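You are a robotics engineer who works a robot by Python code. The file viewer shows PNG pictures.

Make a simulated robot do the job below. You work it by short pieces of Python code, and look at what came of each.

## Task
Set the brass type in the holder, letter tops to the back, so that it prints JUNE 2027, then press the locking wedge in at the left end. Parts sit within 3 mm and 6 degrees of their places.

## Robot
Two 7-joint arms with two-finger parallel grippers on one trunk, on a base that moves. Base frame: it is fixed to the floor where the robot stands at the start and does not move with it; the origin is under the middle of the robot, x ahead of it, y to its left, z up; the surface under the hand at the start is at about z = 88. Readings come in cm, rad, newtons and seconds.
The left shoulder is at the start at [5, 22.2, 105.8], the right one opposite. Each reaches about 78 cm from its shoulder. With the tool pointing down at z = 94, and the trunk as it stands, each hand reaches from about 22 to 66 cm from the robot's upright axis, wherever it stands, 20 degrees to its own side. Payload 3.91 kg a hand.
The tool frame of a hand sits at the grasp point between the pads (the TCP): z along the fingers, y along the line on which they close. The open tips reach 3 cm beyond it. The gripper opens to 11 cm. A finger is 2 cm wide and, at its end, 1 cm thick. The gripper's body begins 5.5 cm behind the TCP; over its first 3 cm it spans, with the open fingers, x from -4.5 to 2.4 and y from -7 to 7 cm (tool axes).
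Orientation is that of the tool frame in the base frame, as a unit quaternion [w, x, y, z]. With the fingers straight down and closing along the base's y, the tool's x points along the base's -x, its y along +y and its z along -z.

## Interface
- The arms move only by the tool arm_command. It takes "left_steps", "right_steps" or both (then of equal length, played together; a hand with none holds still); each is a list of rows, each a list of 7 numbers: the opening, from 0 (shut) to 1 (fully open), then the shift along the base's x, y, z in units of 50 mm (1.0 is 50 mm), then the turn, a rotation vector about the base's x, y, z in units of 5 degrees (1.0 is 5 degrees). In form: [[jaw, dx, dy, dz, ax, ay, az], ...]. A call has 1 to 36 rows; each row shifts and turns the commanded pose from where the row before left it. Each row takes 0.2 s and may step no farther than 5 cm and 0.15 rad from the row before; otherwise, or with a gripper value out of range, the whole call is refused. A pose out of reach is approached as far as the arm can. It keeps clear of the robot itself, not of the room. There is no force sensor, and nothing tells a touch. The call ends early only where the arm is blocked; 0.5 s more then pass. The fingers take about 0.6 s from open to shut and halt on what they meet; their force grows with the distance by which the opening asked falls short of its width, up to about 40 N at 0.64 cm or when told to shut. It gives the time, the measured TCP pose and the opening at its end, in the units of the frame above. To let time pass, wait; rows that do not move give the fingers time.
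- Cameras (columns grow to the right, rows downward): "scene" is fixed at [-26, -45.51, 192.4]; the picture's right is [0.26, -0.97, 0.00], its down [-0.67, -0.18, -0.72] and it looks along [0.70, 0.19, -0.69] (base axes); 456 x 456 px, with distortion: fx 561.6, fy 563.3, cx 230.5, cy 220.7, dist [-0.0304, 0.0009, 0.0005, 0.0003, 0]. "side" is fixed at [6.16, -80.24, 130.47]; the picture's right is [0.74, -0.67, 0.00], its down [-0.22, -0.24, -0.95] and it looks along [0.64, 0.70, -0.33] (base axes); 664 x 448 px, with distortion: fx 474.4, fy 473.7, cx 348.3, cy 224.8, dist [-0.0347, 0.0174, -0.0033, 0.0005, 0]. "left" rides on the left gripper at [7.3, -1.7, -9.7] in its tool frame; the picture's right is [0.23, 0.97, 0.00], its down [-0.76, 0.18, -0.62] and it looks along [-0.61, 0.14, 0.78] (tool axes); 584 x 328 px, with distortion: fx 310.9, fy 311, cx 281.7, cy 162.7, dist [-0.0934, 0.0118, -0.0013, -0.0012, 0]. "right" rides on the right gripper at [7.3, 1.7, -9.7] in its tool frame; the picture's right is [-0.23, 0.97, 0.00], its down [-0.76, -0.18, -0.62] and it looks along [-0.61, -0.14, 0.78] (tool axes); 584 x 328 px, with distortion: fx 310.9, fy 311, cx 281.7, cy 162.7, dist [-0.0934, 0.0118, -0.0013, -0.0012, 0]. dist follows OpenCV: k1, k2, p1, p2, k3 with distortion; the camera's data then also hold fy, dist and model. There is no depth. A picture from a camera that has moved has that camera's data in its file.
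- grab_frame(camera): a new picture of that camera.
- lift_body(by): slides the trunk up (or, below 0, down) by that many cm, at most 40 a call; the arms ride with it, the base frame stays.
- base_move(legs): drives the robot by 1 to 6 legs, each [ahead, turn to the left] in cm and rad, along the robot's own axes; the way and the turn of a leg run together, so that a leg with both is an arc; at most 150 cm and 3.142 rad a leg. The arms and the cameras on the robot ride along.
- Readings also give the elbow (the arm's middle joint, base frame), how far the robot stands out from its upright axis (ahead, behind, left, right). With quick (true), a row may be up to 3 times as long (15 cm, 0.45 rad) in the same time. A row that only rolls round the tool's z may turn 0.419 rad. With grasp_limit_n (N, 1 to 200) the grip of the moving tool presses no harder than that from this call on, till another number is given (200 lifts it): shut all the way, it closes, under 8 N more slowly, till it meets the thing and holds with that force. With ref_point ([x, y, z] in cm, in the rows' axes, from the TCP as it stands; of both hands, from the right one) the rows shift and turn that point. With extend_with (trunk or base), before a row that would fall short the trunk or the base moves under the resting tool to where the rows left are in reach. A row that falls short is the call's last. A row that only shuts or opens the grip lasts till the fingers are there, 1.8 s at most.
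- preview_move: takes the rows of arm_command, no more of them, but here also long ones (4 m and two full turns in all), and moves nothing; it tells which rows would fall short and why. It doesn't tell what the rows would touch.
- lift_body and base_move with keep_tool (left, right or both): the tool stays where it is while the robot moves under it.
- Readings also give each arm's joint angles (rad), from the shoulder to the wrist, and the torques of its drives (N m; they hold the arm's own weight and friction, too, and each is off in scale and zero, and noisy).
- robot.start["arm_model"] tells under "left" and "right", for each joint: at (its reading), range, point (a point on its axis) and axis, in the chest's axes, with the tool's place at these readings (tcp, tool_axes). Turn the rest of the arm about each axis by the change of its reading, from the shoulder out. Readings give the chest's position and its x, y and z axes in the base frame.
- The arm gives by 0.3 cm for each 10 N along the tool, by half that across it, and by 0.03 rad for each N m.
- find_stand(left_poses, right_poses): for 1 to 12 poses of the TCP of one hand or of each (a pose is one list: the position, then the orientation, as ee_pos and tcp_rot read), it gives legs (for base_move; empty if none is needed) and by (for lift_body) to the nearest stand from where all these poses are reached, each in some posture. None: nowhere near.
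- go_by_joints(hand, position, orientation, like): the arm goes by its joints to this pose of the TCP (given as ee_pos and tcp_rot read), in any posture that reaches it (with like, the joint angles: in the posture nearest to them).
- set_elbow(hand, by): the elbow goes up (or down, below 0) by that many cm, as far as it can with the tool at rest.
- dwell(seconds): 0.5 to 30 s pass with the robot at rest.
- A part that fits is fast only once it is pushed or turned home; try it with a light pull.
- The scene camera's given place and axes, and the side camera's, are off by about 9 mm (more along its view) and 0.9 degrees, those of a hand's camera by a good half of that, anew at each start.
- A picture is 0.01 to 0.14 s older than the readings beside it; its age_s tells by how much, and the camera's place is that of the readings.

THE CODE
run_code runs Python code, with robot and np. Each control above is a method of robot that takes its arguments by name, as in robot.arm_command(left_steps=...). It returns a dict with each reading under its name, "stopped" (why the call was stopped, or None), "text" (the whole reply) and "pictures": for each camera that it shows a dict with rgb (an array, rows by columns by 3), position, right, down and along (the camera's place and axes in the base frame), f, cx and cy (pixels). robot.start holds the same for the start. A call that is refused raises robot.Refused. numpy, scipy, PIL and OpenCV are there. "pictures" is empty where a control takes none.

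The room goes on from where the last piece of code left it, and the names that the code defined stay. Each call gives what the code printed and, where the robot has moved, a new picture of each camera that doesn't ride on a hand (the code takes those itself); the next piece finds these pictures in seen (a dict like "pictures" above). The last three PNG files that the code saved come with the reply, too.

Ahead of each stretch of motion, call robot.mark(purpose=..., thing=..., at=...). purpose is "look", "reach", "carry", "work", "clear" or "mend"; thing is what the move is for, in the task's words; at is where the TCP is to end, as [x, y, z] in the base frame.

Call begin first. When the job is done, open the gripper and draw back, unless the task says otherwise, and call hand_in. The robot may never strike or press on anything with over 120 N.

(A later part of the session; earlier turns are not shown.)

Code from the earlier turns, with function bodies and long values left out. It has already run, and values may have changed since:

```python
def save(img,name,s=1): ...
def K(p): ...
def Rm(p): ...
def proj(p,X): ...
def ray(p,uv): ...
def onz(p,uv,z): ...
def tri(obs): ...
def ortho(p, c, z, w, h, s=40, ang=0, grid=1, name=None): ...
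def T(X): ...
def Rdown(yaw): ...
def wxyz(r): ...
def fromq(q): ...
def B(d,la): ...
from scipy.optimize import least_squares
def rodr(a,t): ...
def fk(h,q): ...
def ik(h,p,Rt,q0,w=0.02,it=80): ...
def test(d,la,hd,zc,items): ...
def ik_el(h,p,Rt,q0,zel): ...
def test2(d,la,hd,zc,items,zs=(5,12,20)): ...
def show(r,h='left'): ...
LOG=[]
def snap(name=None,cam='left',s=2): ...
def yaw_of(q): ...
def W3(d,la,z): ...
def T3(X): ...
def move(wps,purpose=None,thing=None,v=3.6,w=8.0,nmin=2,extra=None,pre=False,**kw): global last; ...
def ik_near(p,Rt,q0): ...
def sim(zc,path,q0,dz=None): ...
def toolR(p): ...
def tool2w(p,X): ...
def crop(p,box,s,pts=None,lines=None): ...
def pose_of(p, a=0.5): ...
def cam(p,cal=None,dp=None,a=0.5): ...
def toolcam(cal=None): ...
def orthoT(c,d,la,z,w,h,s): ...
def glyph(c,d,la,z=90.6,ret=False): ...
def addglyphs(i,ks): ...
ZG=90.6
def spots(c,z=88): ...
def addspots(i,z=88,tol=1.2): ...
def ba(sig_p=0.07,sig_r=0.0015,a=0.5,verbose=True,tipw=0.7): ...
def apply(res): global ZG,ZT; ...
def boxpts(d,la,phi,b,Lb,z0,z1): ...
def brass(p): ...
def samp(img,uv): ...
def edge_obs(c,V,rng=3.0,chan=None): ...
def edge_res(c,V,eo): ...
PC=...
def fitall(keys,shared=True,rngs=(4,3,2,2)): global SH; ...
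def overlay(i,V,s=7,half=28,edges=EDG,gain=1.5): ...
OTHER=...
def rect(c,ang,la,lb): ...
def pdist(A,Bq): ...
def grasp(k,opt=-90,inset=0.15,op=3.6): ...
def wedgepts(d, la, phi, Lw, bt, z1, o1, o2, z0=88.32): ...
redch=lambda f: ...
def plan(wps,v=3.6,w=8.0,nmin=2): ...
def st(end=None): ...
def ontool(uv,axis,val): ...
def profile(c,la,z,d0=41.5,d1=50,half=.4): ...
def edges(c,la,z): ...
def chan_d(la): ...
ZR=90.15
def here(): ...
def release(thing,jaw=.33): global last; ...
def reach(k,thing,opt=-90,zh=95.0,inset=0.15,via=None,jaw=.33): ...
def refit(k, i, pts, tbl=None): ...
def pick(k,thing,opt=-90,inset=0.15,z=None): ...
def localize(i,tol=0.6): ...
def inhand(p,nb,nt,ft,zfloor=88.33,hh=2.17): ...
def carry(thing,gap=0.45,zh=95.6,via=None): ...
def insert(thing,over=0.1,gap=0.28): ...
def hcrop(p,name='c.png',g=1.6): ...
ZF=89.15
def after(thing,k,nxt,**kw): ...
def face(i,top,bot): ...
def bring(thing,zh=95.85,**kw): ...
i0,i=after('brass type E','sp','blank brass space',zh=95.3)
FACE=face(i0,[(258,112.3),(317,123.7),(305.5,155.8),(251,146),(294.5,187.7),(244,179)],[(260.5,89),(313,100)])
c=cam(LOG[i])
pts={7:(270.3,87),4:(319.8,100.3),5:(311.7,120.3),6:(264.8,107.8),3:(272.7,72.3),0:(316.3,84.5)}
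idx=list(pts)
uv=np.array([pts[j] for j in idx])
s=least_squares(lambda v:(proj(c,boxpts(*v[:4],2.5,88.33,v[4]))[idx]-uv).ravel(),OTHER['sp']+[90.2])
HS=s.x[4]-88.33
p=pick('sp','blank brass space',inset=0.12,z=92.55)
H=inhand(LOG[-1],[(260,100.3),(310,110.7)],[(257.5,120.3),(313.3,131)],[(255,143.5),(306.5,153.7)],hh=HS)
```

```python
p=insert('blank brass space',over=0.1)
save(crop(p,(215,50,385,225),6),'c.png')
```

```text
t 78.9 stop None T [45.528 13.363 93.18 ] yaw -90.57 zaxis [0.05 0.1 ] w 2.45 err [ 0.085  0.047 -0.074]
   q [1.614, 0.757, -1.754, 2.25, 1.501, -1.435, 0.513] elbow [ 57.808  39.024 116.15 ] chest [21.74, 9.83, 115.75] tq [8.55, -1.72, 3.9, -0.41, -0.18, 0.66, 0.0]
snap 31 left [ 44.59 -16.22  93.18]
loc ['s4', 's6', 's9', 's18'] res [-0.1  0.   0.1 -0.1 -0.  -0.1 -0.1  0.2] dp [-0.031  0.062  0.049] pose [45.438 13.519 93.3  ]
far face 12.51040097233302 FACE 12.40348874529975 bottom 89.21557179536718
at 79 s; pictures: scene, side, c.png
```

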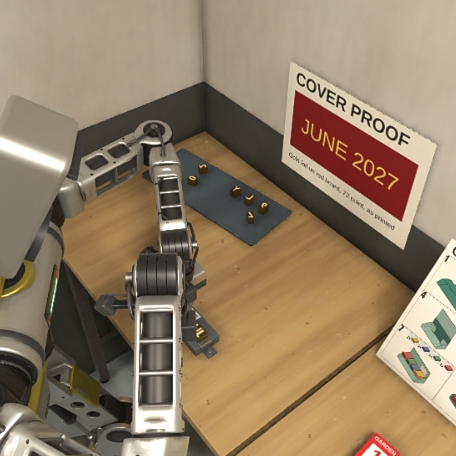

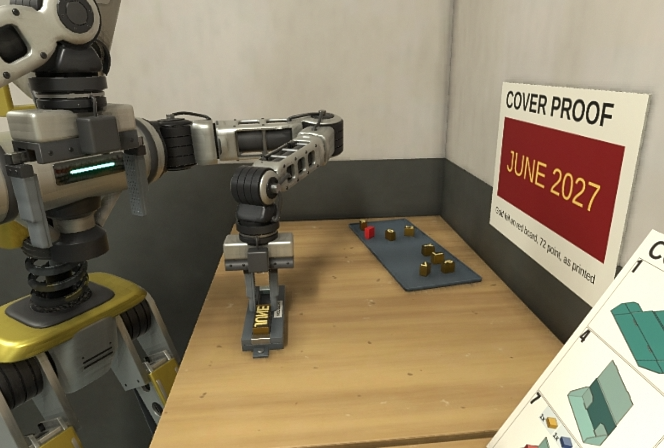

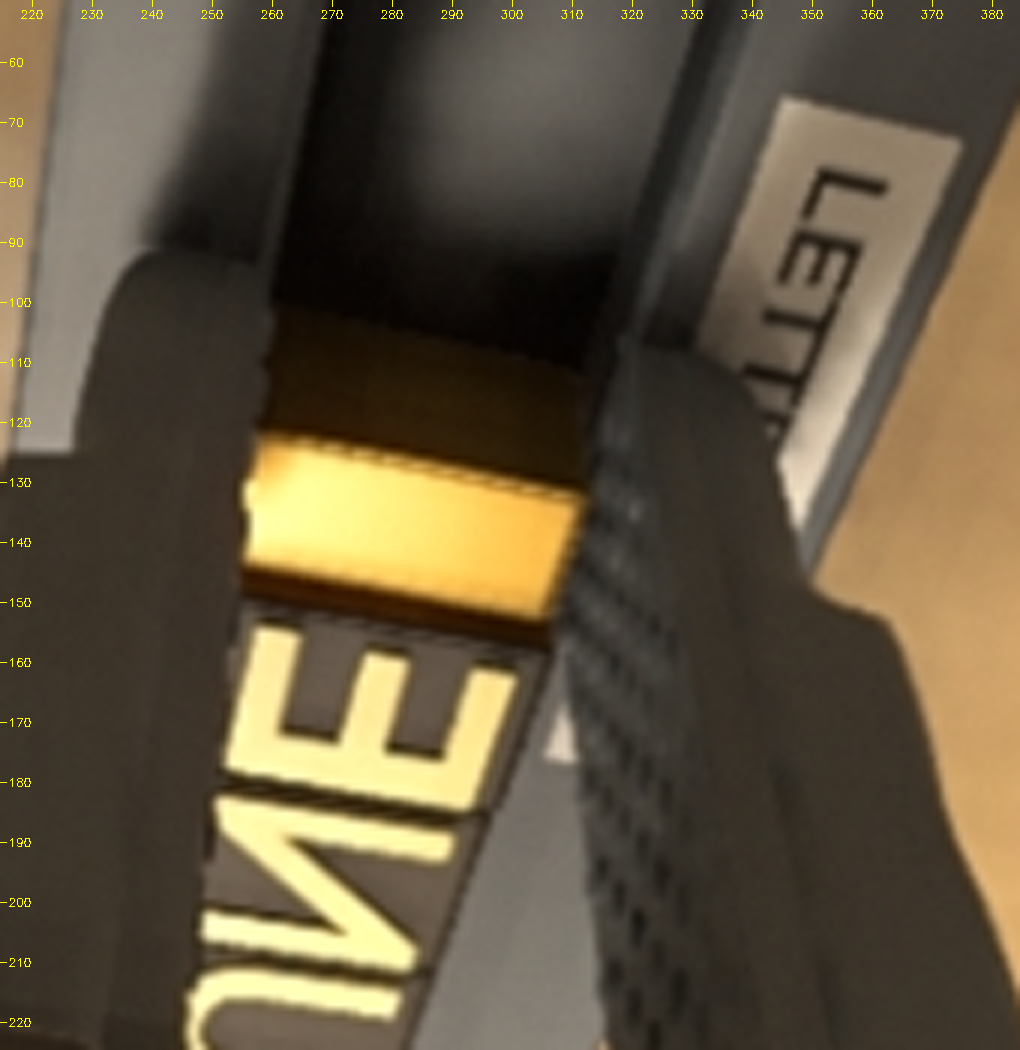

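```python
PC['2b'][2]=-22
i0,i=after('blank brass space','2b','brass type 2')
```

```text
t 79.5 stop None T [45.424 13.336 93.22 ] yaw -90.42 zaxis [-0.05  0.15] w 3.63 
   q [1.613, 0.752, -1.754, 2.244, 1.501, -1.433, 0.513] elbow [ 57.955  39.095 116.48 ] chest [21.71, 9.82, 115.74] tq [9.52, -0.1, 3.69, 0.29, -0.1, 0.14, 0.01]
snap 32 left [ 44.49 -16.18  93.22]
loc ['s4', 's6', 's9', 's18'] res [ 0.1  0.   0.   0.  -0.1 -0.1  0.1  0.1] dp [ 0.032 -0.025 -0.013] pose [45.459 13.329 93.248]
2b tcp [80.656 52.654] yaw -112 clear [('0', np.float64(2.5)), ('W', np.float64(5.34))]
every row is in reach
t 83.6 stop None T [80.705 52.57  94.83 ] yaw -111.97 zaxis [-0.34  0.12] w 3.63 err [ 0.049 -0.085 -0.17 ]
   q [1.504, 1.314, -1.599, 0.852, 1.618, -1.496, -1.82] elbow [ 52.008  54.298 115.86 ] chest [21.61, 9.79, 116.72] tq [8.53, 0.84, 3.43, -0.59, -0.15, 0.14, 0.0]
snap 33 left [96.16 -5.49 94.83]
at 84 s; pictures: scene, side, a.png, left.png, c.png
```

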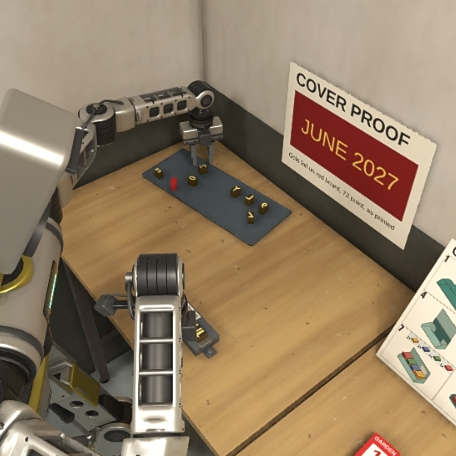

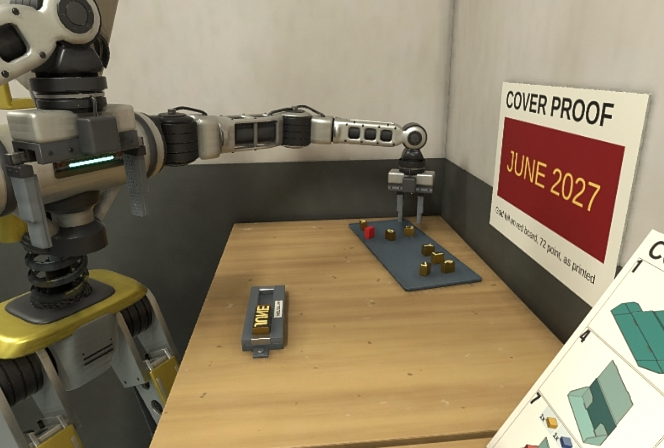

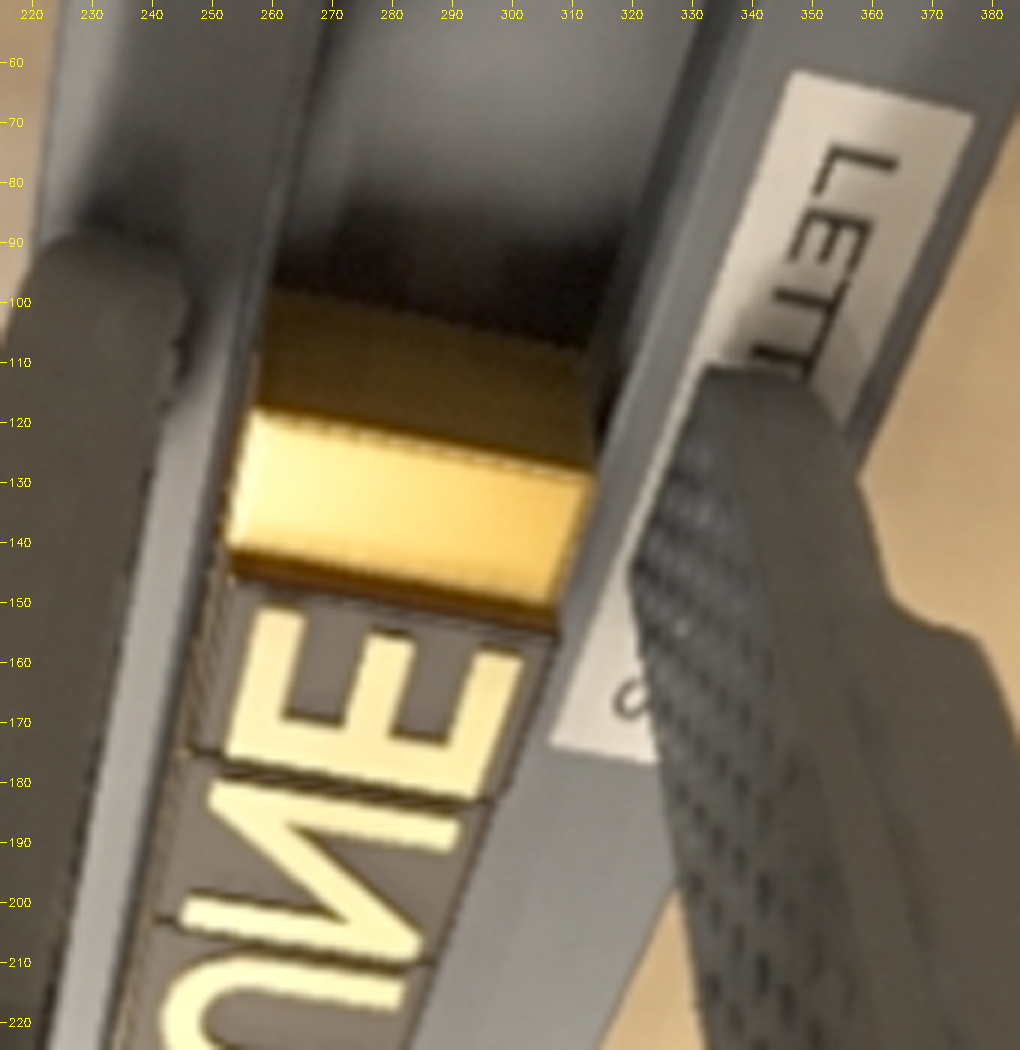

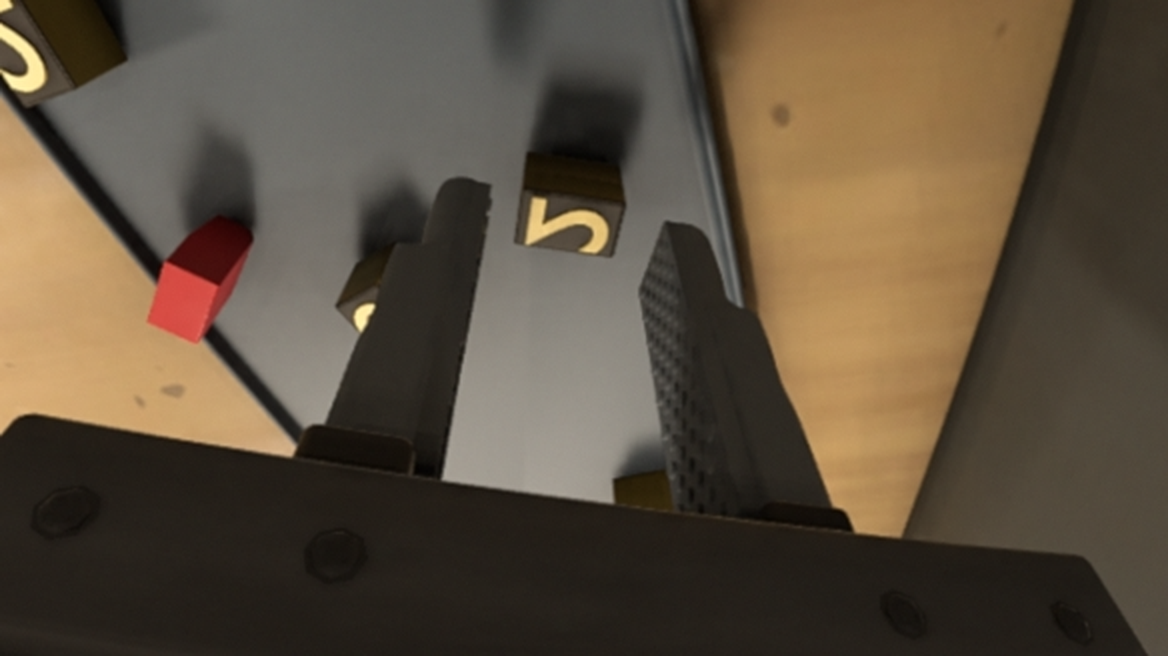

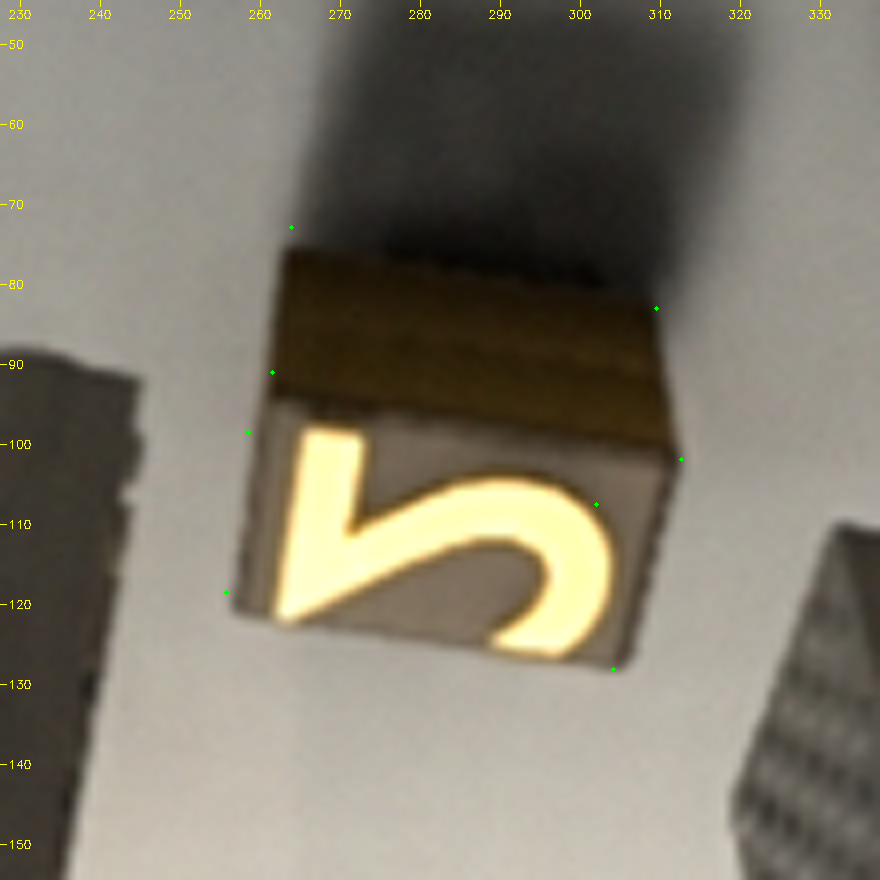

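```python
c=cam(LOG[i0]); a=T3(onz(c,[(256.5,117),(314,127.7),(307,150.5),(252.5,141)],ZF+HS)); b=T3(onz(c,[(260,97),(311.5,108)],ZF)); print(a[:,:2].ravel(),b[:,:2].ravel(),'E edge',T3(onz(c,[(253,146.5),(307.5,155.3)],ZF+2.17))[:,:2].ravel(),'label',T3(onz(c,[(346.7,61.3),(377,68.7),(306.3,173.7)],ZR))[:,:2].ravel())
FACE=float(.5*(a[:2,1].mean()+b[:,1].mean())); print(FACE)
refit('2b',i,{7:(261,93.5),4:(312.7,101.3),5:(306,128.5),6:(256.3,121),3:(263,75.3),0:(309.3,82.5)})
ZGRASP=92.68
p=pick('2b','brass type 2',inset=0.18); hcrop(p)
```

```text
[44.175 13.676 46.649 13.693 46.678 12.466 44.207 12.447] [44.222 13.649 46.713 13.615] E edge [44.264 12.358 46.699 12.408] label [47.294 16.476 48.613 16.471 47.271 10.408]
13.658182327868325
2b [ 80.519  52.235 -18.561   1.545] res [-0.195 -0.076 -0.272  0.165 -0.366 -0.189  0.629  0.18   0.165 -0.203  0.069  0.053]
2b tcp [80.648 52.621] yaw -108.56068627597698 clear [('0', np.float64(2.4)), ('W', np.float64(5.55))]
t 85.6 stop None T [80.767 52.553 92.56 ] yaw -108.74 zaxis [-0.12  0.23] w 2.47 err [ 0.119 -0.068 -0.12 ]
   q [1.475, 1.309, -1.613, 0.843, 1.639, -1.457, -1.77] elbow [ 52.261  54.273 114.82 ] chest [21.82, 9.86, 115.81] tq [8.29, 1.92, 3.39, -0.53, -0.02, 0.08, -0.01]
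snap 34 left [96.2  -5.54 92.56]
at 86 s; pictures: scene, side, c.png
```

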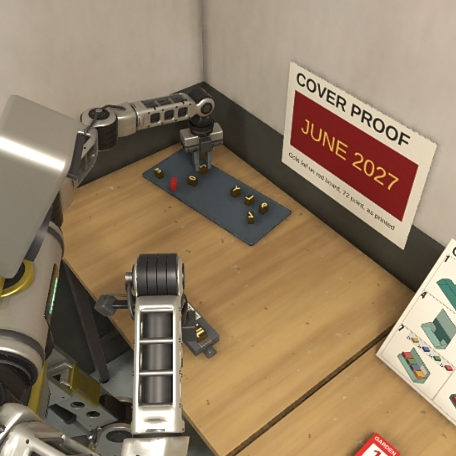

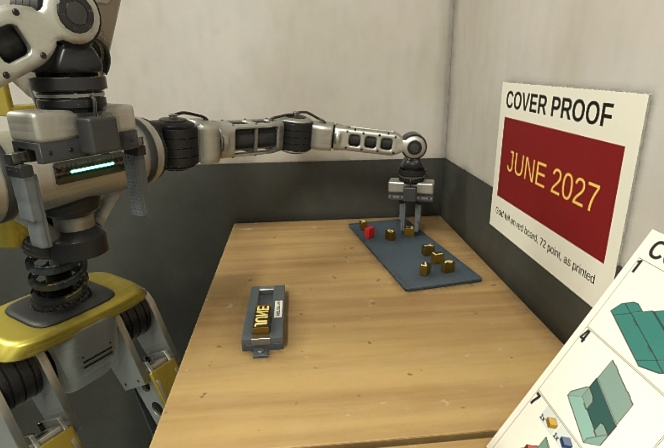

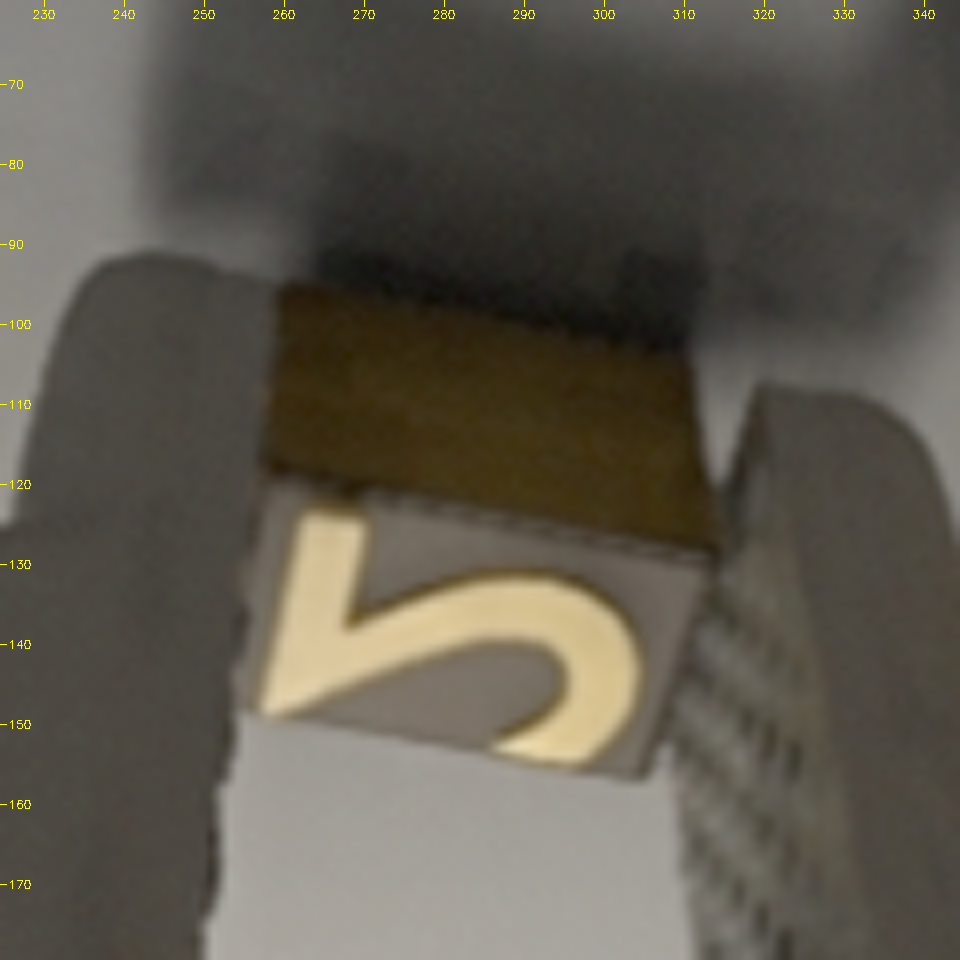

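```python
H=inhand(LOG[-1],[(259.5,94.3),(310.7,104.3)],[(257.5,117.3),(314.5,128.3)],[(254,148.3),(305.5,157.5)]); print(H)
bring('brass type 2',zh=95.85)
```

```text
zb 4.31451606513204 near bottom [ 0.318 -1.276  0.354  1.211] near top [ 0.36  -1.245  0.376  1.203] far top [-1.235 -1.115 -1.219  1.255]
{'zb': np.float64(4.31451606513204), 'xn': np.float64(0.3676971513030489), 'xf': np.float64(-1.2270630033326047), 'w': np.float64(1.5947601546356536)}
every row is in reach
t 89.7 stop None T [45.599 15.241 95.86 ] yaw -90.78 zaxis [-0.36  0.06] w 2.47 err [ 0.142 -0.095  0.01 ]
   q [1.527, 0.84, -1.592, 2.311, 1.518, -1.55, 0.487] elbow [ 57.557  41.273 115.64 ] chest [21.7, 9.79, 116.49] tq [9.66, 0.57, 4.12, -0.12, -0.04, 0.15, -0.07]
snap 35 left [ 45.76 -14.75  95.86]
loc ['s4', 's6', 's9', 's18'] res [ 0.1  0.1  0.1 -0.  -0.1 -0.2 -0.2  0.2] dp [-0.033  0.06   0.169] pose [45.461 15.386 96.038]
17.16 mid 45.47 [(42.48, -3.8), (42.58, 2.6), (43.86, -2.6), (44.04, -5.0), (44.4, 3.6), (46.94, 3.6), (48.92, 7.0)]
18.16 mid 45.48 [(42.46, -2.2), (42.58, 2.2), (43.84, -4.0), (44.02, -3.1), (44.2, -3.7), (44.34, 2.1), (46.82, 2.5), (46.94, 3.7), (48.92, 10.0)]
at 90 s; pictures: scene, side, left.png
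```

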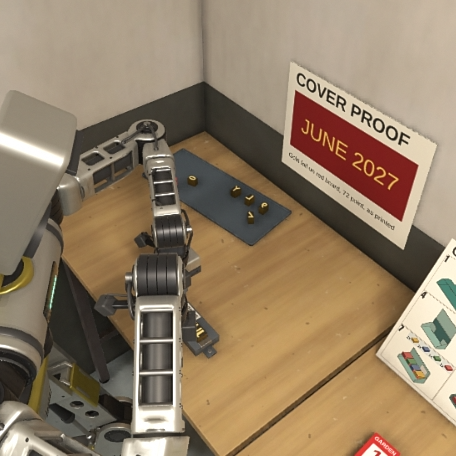

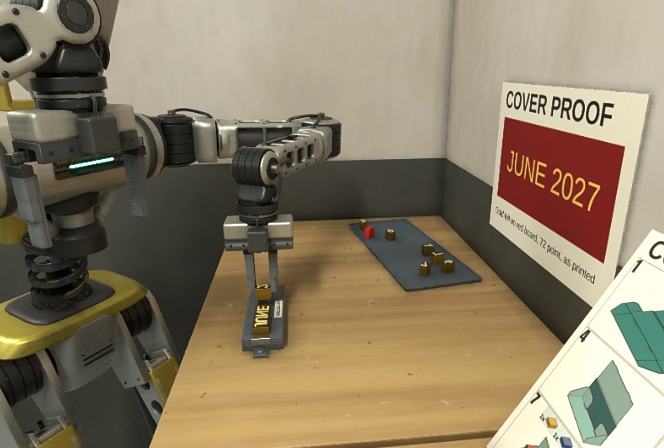

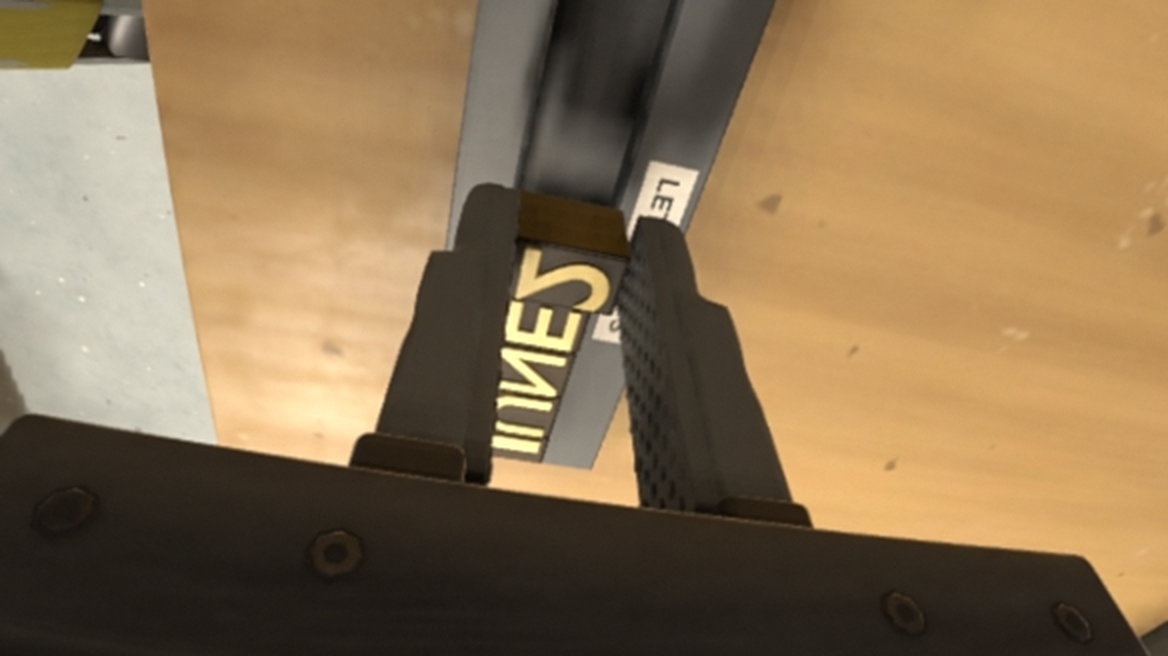

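```python
p=insert('brass type 2',over=0.1)
save(crop(p,(215,50,385,225),6),'c.png')
```

```text
t 91.4 stop None T [45.541 14.813 93.44 ] yaw -90.27 zaxis [-0.15  0.21] w 2.47 err [ 0.061  0.032 -0.045]
   q [1.471, 0.817, -1.63, 2.286, 1.438, -1.517, 0.497] elbow [ 57.753  40.871 114.26 ] chest [21.71, 9.82, 116.5] tq [8.8, -0.76, 3.66, -0.13, -0.19, 0.53, -0.05]
snap 36 left [ 45.46 -15.06  93.44]
loc ['s4', 's6', 's9', 's18'] res [ 0.1  0.1  0.1 -0.  -0.2 -0.1  0.1  0. ] dp [0.039 0.023 0.018] pose [45.465 14.873 93.466]
far face 13.658241355916477 FACE 13.658182327868325 bottom 89.15128740425645
at 91 s; pictures: scene, side, c.png
```

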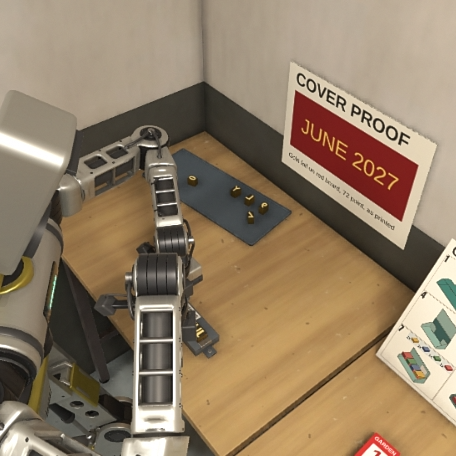

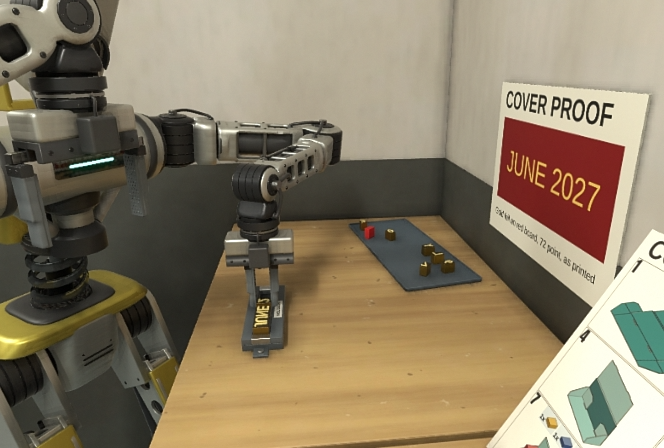

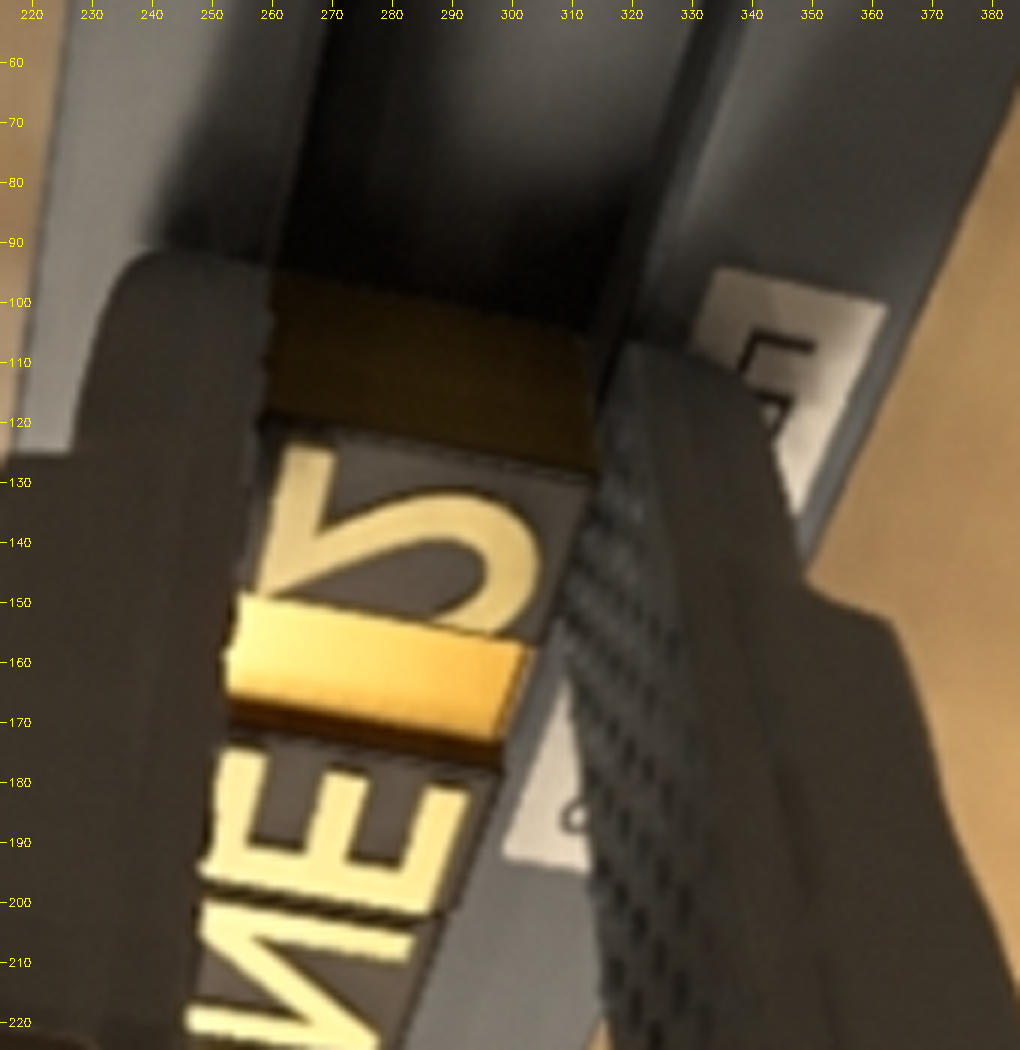

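```python
i0,i=after('brass type 2','0','brass type 0')
```

```text
t 92.0 stop None T [45.513 14.631 93.25 ] yaw -90.27 zaxis [-0.15  0.21] w 3.66 
   q [1.47, 0.812, -1.632, 2.281, 1.436, -1.517, 0.497] elbow [ 57.387  40.626 114.17 ] chest [21.69, 9.8, 116.49] tq [9.26, 0.82, 3.71, 0.11, 0.03, 0.11, -0.02]
snap 37 left [ 45.33 -15.19  93.25]
loc ['s4', 's6', 's9'] res [-0.   0.   0.   0.1  0.   0. ] dp [ 0.02  -0.031  0.036] pose [45.461 14.689 93.349]
0 tcp [75.389 50.004] yaw -158.834735201275 clear [('W', np.float64(1.88)), ('2a', np.float64(5.71))]
every row is in reach
t 95.8 stop None T [75.406 50.086 94.75 ] yaw 201.17 zaxis [0.1  0.06] w 3.66 err [ 0.017  0.082 -0.25 ]
   q [1.384, 1.518, -1.445, 1.295, 1.576, -1.508, -2.396] elbow [ 47.595  58.624 115.39 ] chest [21.77, 9.8, 116.14] tq [6.62, 3.75, 4.37, -0.29, -0.11, 0.15, 0.02]
snap 38 left [90.42 -4.35 94.75]
at 96 s; pictures: scene, side, a.png, left.png, c.png
```

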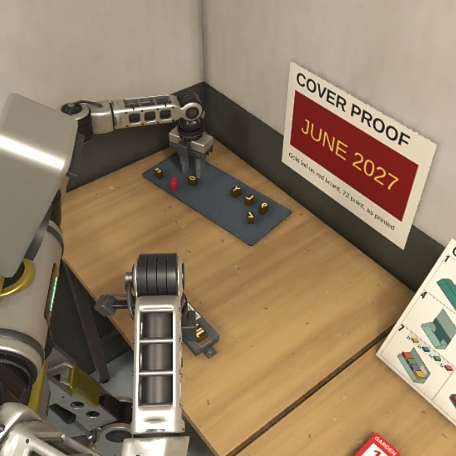

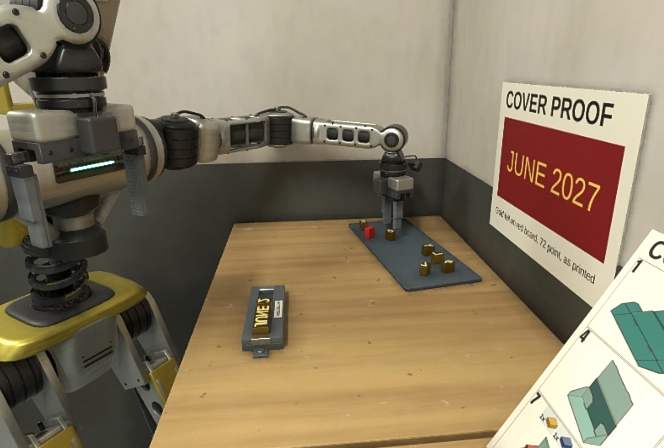

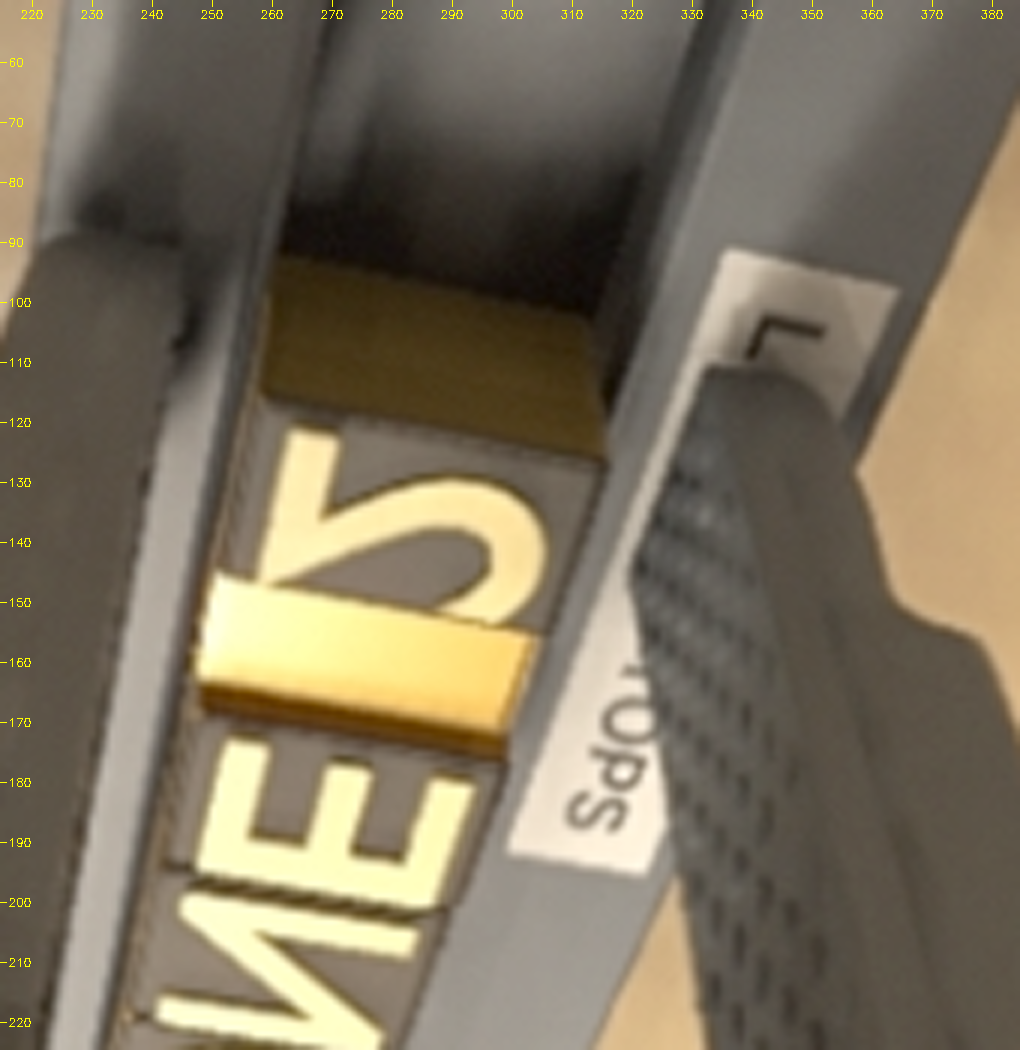

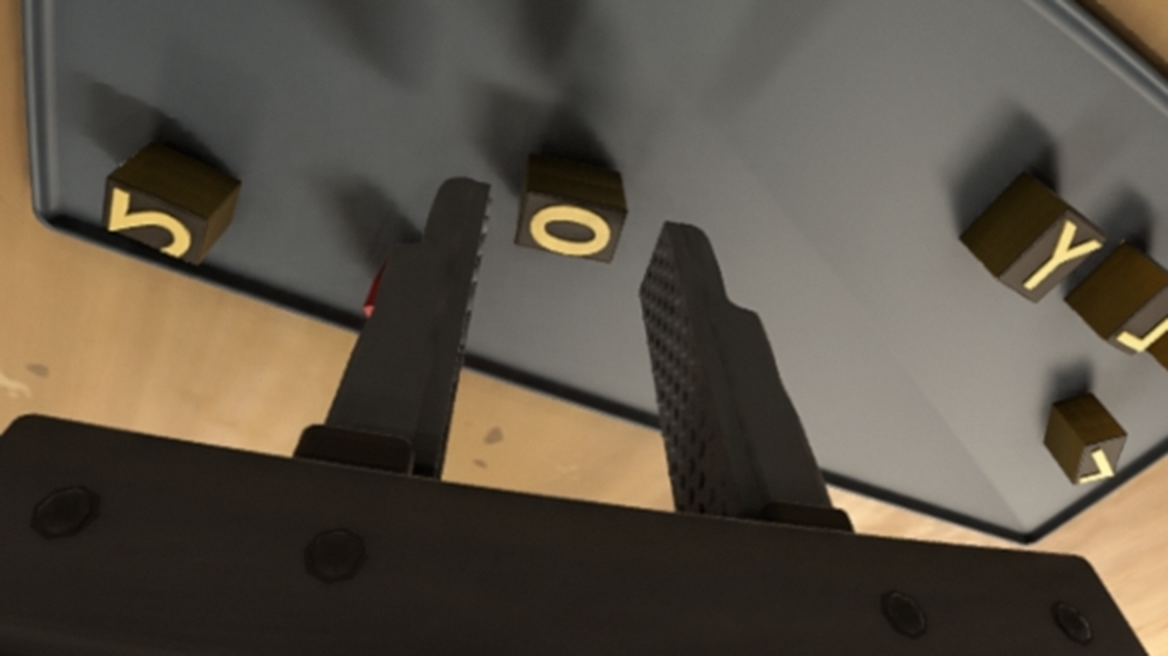

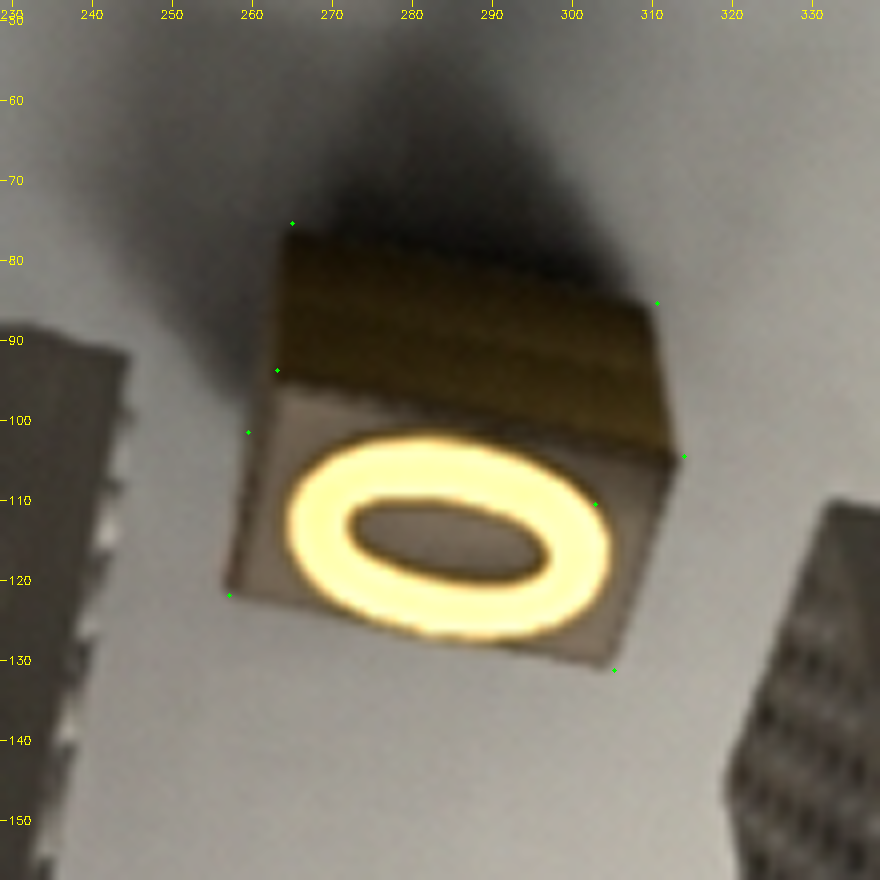

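```python
FACE=face(i0,[(258,115),(315.7,126.3),(306,155.3),(251,145)],[(261,92),(312.5,102.5)]); print(FACE)
refit('0',i,{7:(262,94.5),4:(313.7,104.7),5:(305,131),6:(256.3,121.7),3:(264,76.3),0:(309.7,85.7)})
g=glyph(cam(LOG[i]),*PC['0'][:2],z=ZG); print('glyph centre off body centre',T3(g)[:2]-PC['0'][:2])
p=pick('0','brass type 0',inset=0.15); hcrop(p)
```

```text
top [44.206 15.239 46.648 15.246 46.66  13.692 44.171 13.702] bottom [44.214 15.218 46.69  15.23 ]
15.233092962760189
0 [ 75.027  49.902 -68.308   1.533] res [ 0.141  0.038 -0.599  0.092 -0.136 -0.091  0.363  0.119  0.162 -0.187  0.092 -0.056]
glyph centre off body centre [-0.013 -0.027]
0 tcp [75.383 50.044] yaw -158.3084388562075 clear [('W', np.float64(1.86)), ('2a', np.float64(5.69))]
t 97.7 stop None T [75.46  50.064 92.74 ] yaw 201.76 zaxis [0.04 0.16] w 2.48 err [0.077 0.02  0.06 ]
   q [1.339, 1.508, -1.47, 1.288, 1.592, -1.442, -2.384] elbow [ 48.433  58.633 115.24 ] chest [21.77, 9.8, 116.14] tq [6.53, 3.74, 4.3, -0.46, -0.03, 0.05, -0.01]
snap 39 left [90.45 -4.4  92.74]
at 98 s; pictures: scene, side, c.png
```

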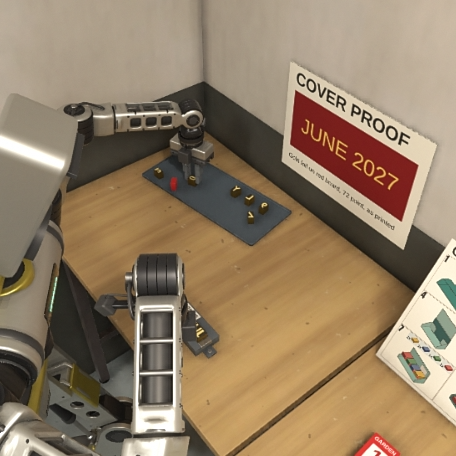

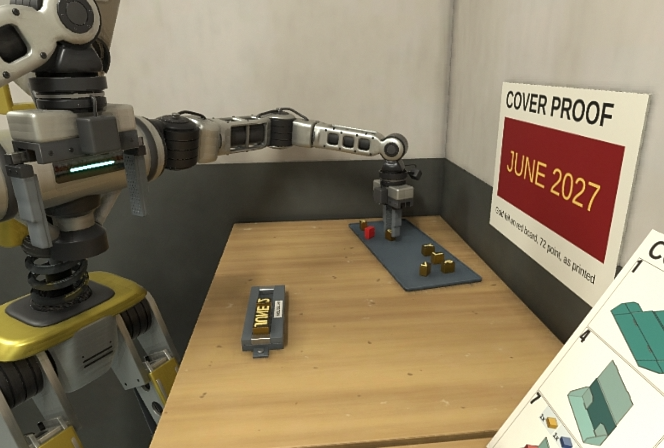

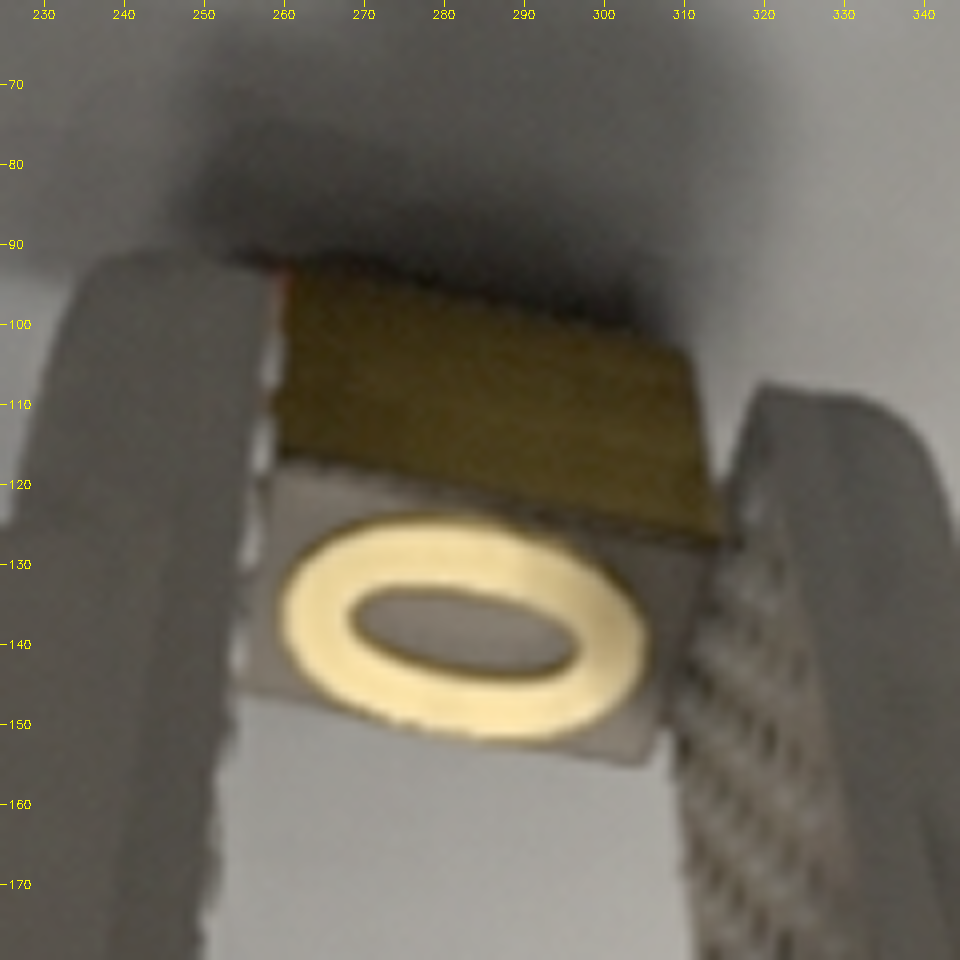

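```python
H=inhand(LOG[-1],[(260.5,92.7),(311,103.3)],[(258.5,116),(315,127)],[(254,146),(305.7,155.7)]); print(H)
bring('brass type 0',zh=95.95)
```

```text
zb 4.461073489737416 near bottom [ 0.337 -1.24   0.337  1.243] near top [ 0.344 -1.209  0.357  1.244] far top [-1.217 -1.128 -1.224  1.275]
{'zb': np.float64(4.461073489737416), 'xn': np.float64(0.35017631591866527), 'xf': np.float64(-1.220703337991769), 'w': np.float64(1.5708796539104344)}
every row is in reach
t 101.4 stop None T [45.399 16.558 95.84 ] yaw -90.52 zaxis [-0.15 -0.05] w 2.51 err [-0.072 -0.345 -0.11 ]
   q [1.463, 0.89, -1.473, 2.358, 1.532, -1.627, 0.483] elbow [ 56.942  42.968 113.45 ] chest [21.76, 9.72, 115.34] tq [9.43, 0.7, 3.95, 0.15, -0.09, 0.16, -0.06]
snap 40 left [ 46.38 -13.57  95.84]
loc ['s2', 's4', 's6', 's9', 's18'] res [-0.2  0.2  0.4 -0.1  0.4 -0.1 -0.1 -0.1 -0.2  0.2] dp [0.124 0.055 0.106] pose [45.466 16.753 96.024]
18.73 mid 45.49 [(42.48, -3.7), (42.6, 2.6), (43.86, -3.4), (44.06, -4.5), (44.42, 3.1), (44.76, -2.6), (46.96, 3.9), (48.94, 8.0)]
19.73 mid 45.5 [(42.5, -2.3), (42.6, 2.2), (43.88, -4.0), (44.06, -3.3), (44.22, -4.0), (46.96, 4.6), (48.94, 9.9)]
at 101 s; pictures: scene, side, left.png
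```

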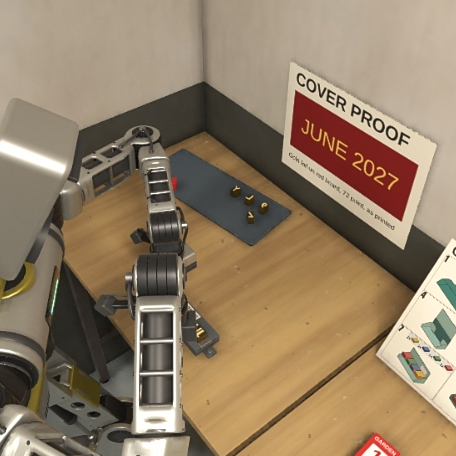

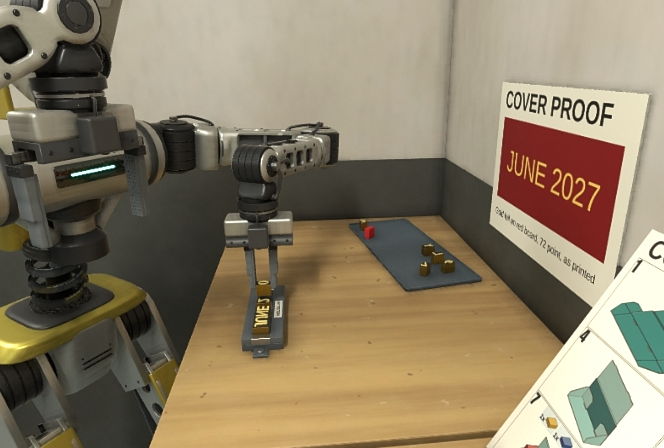

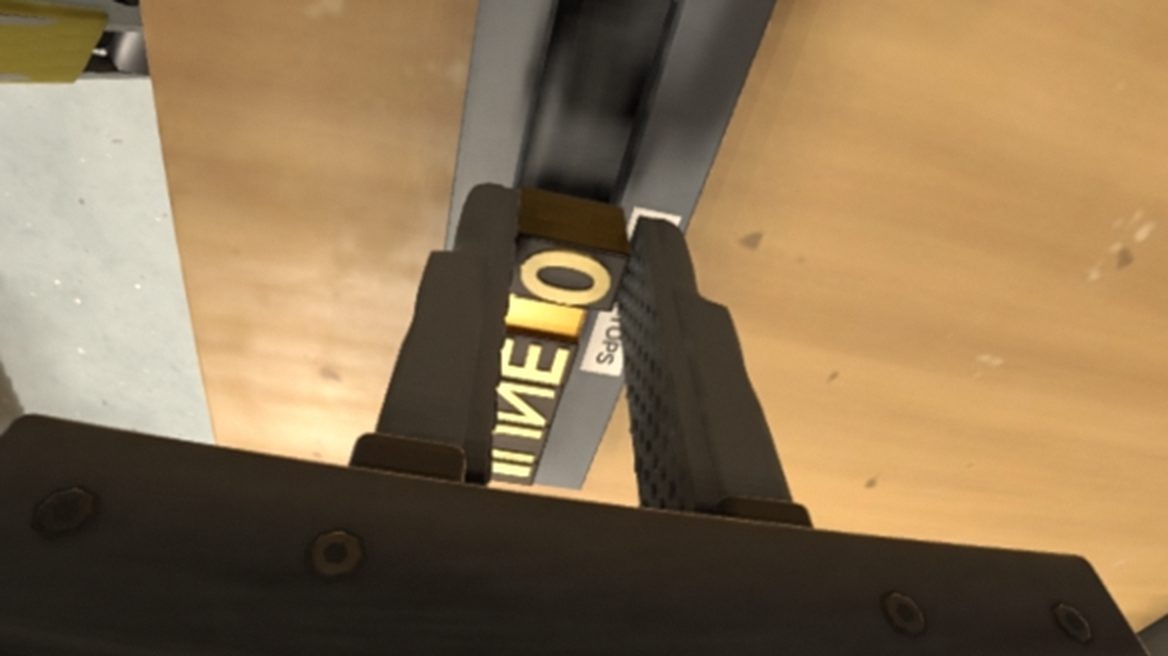

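```python
p=insert('brass type 0',over=0.1,gap=0.3)
save(crop(p,(215,50,385,225),6),'c.png')
```

```text
t 103.1 stop None T [45.491 16.366 93.44 ] yaw -90.42 zaxis [0.05 0.1 ] w 2.51 err [ 0.015  0.006 -0.191]
   q [1.407, 0.876, -1.515, 2.342, 1.447, -1.595, 0.482] elbow [ 57.276  42.431 111.98 ] chest [21.77, 9.74, 115.34] tq [9.58, -0.65, 3.85, 0.31, 0.2, 0.57, -0.02]
snap 41 left [ 46.34 -13.78  93.44]
loc ['s6', 's9', 's18'] res [ 0.2 -0.  -0.1 -0.1 -0.   0.1] dp [0.027 0.028 0.052] pose [45.463 16.47  93.545]
far face 15.255417705856527 FACE 15.233092962760189 bottom 89.08415666924515
at 103 s; pictures: scene, side, c.png
```

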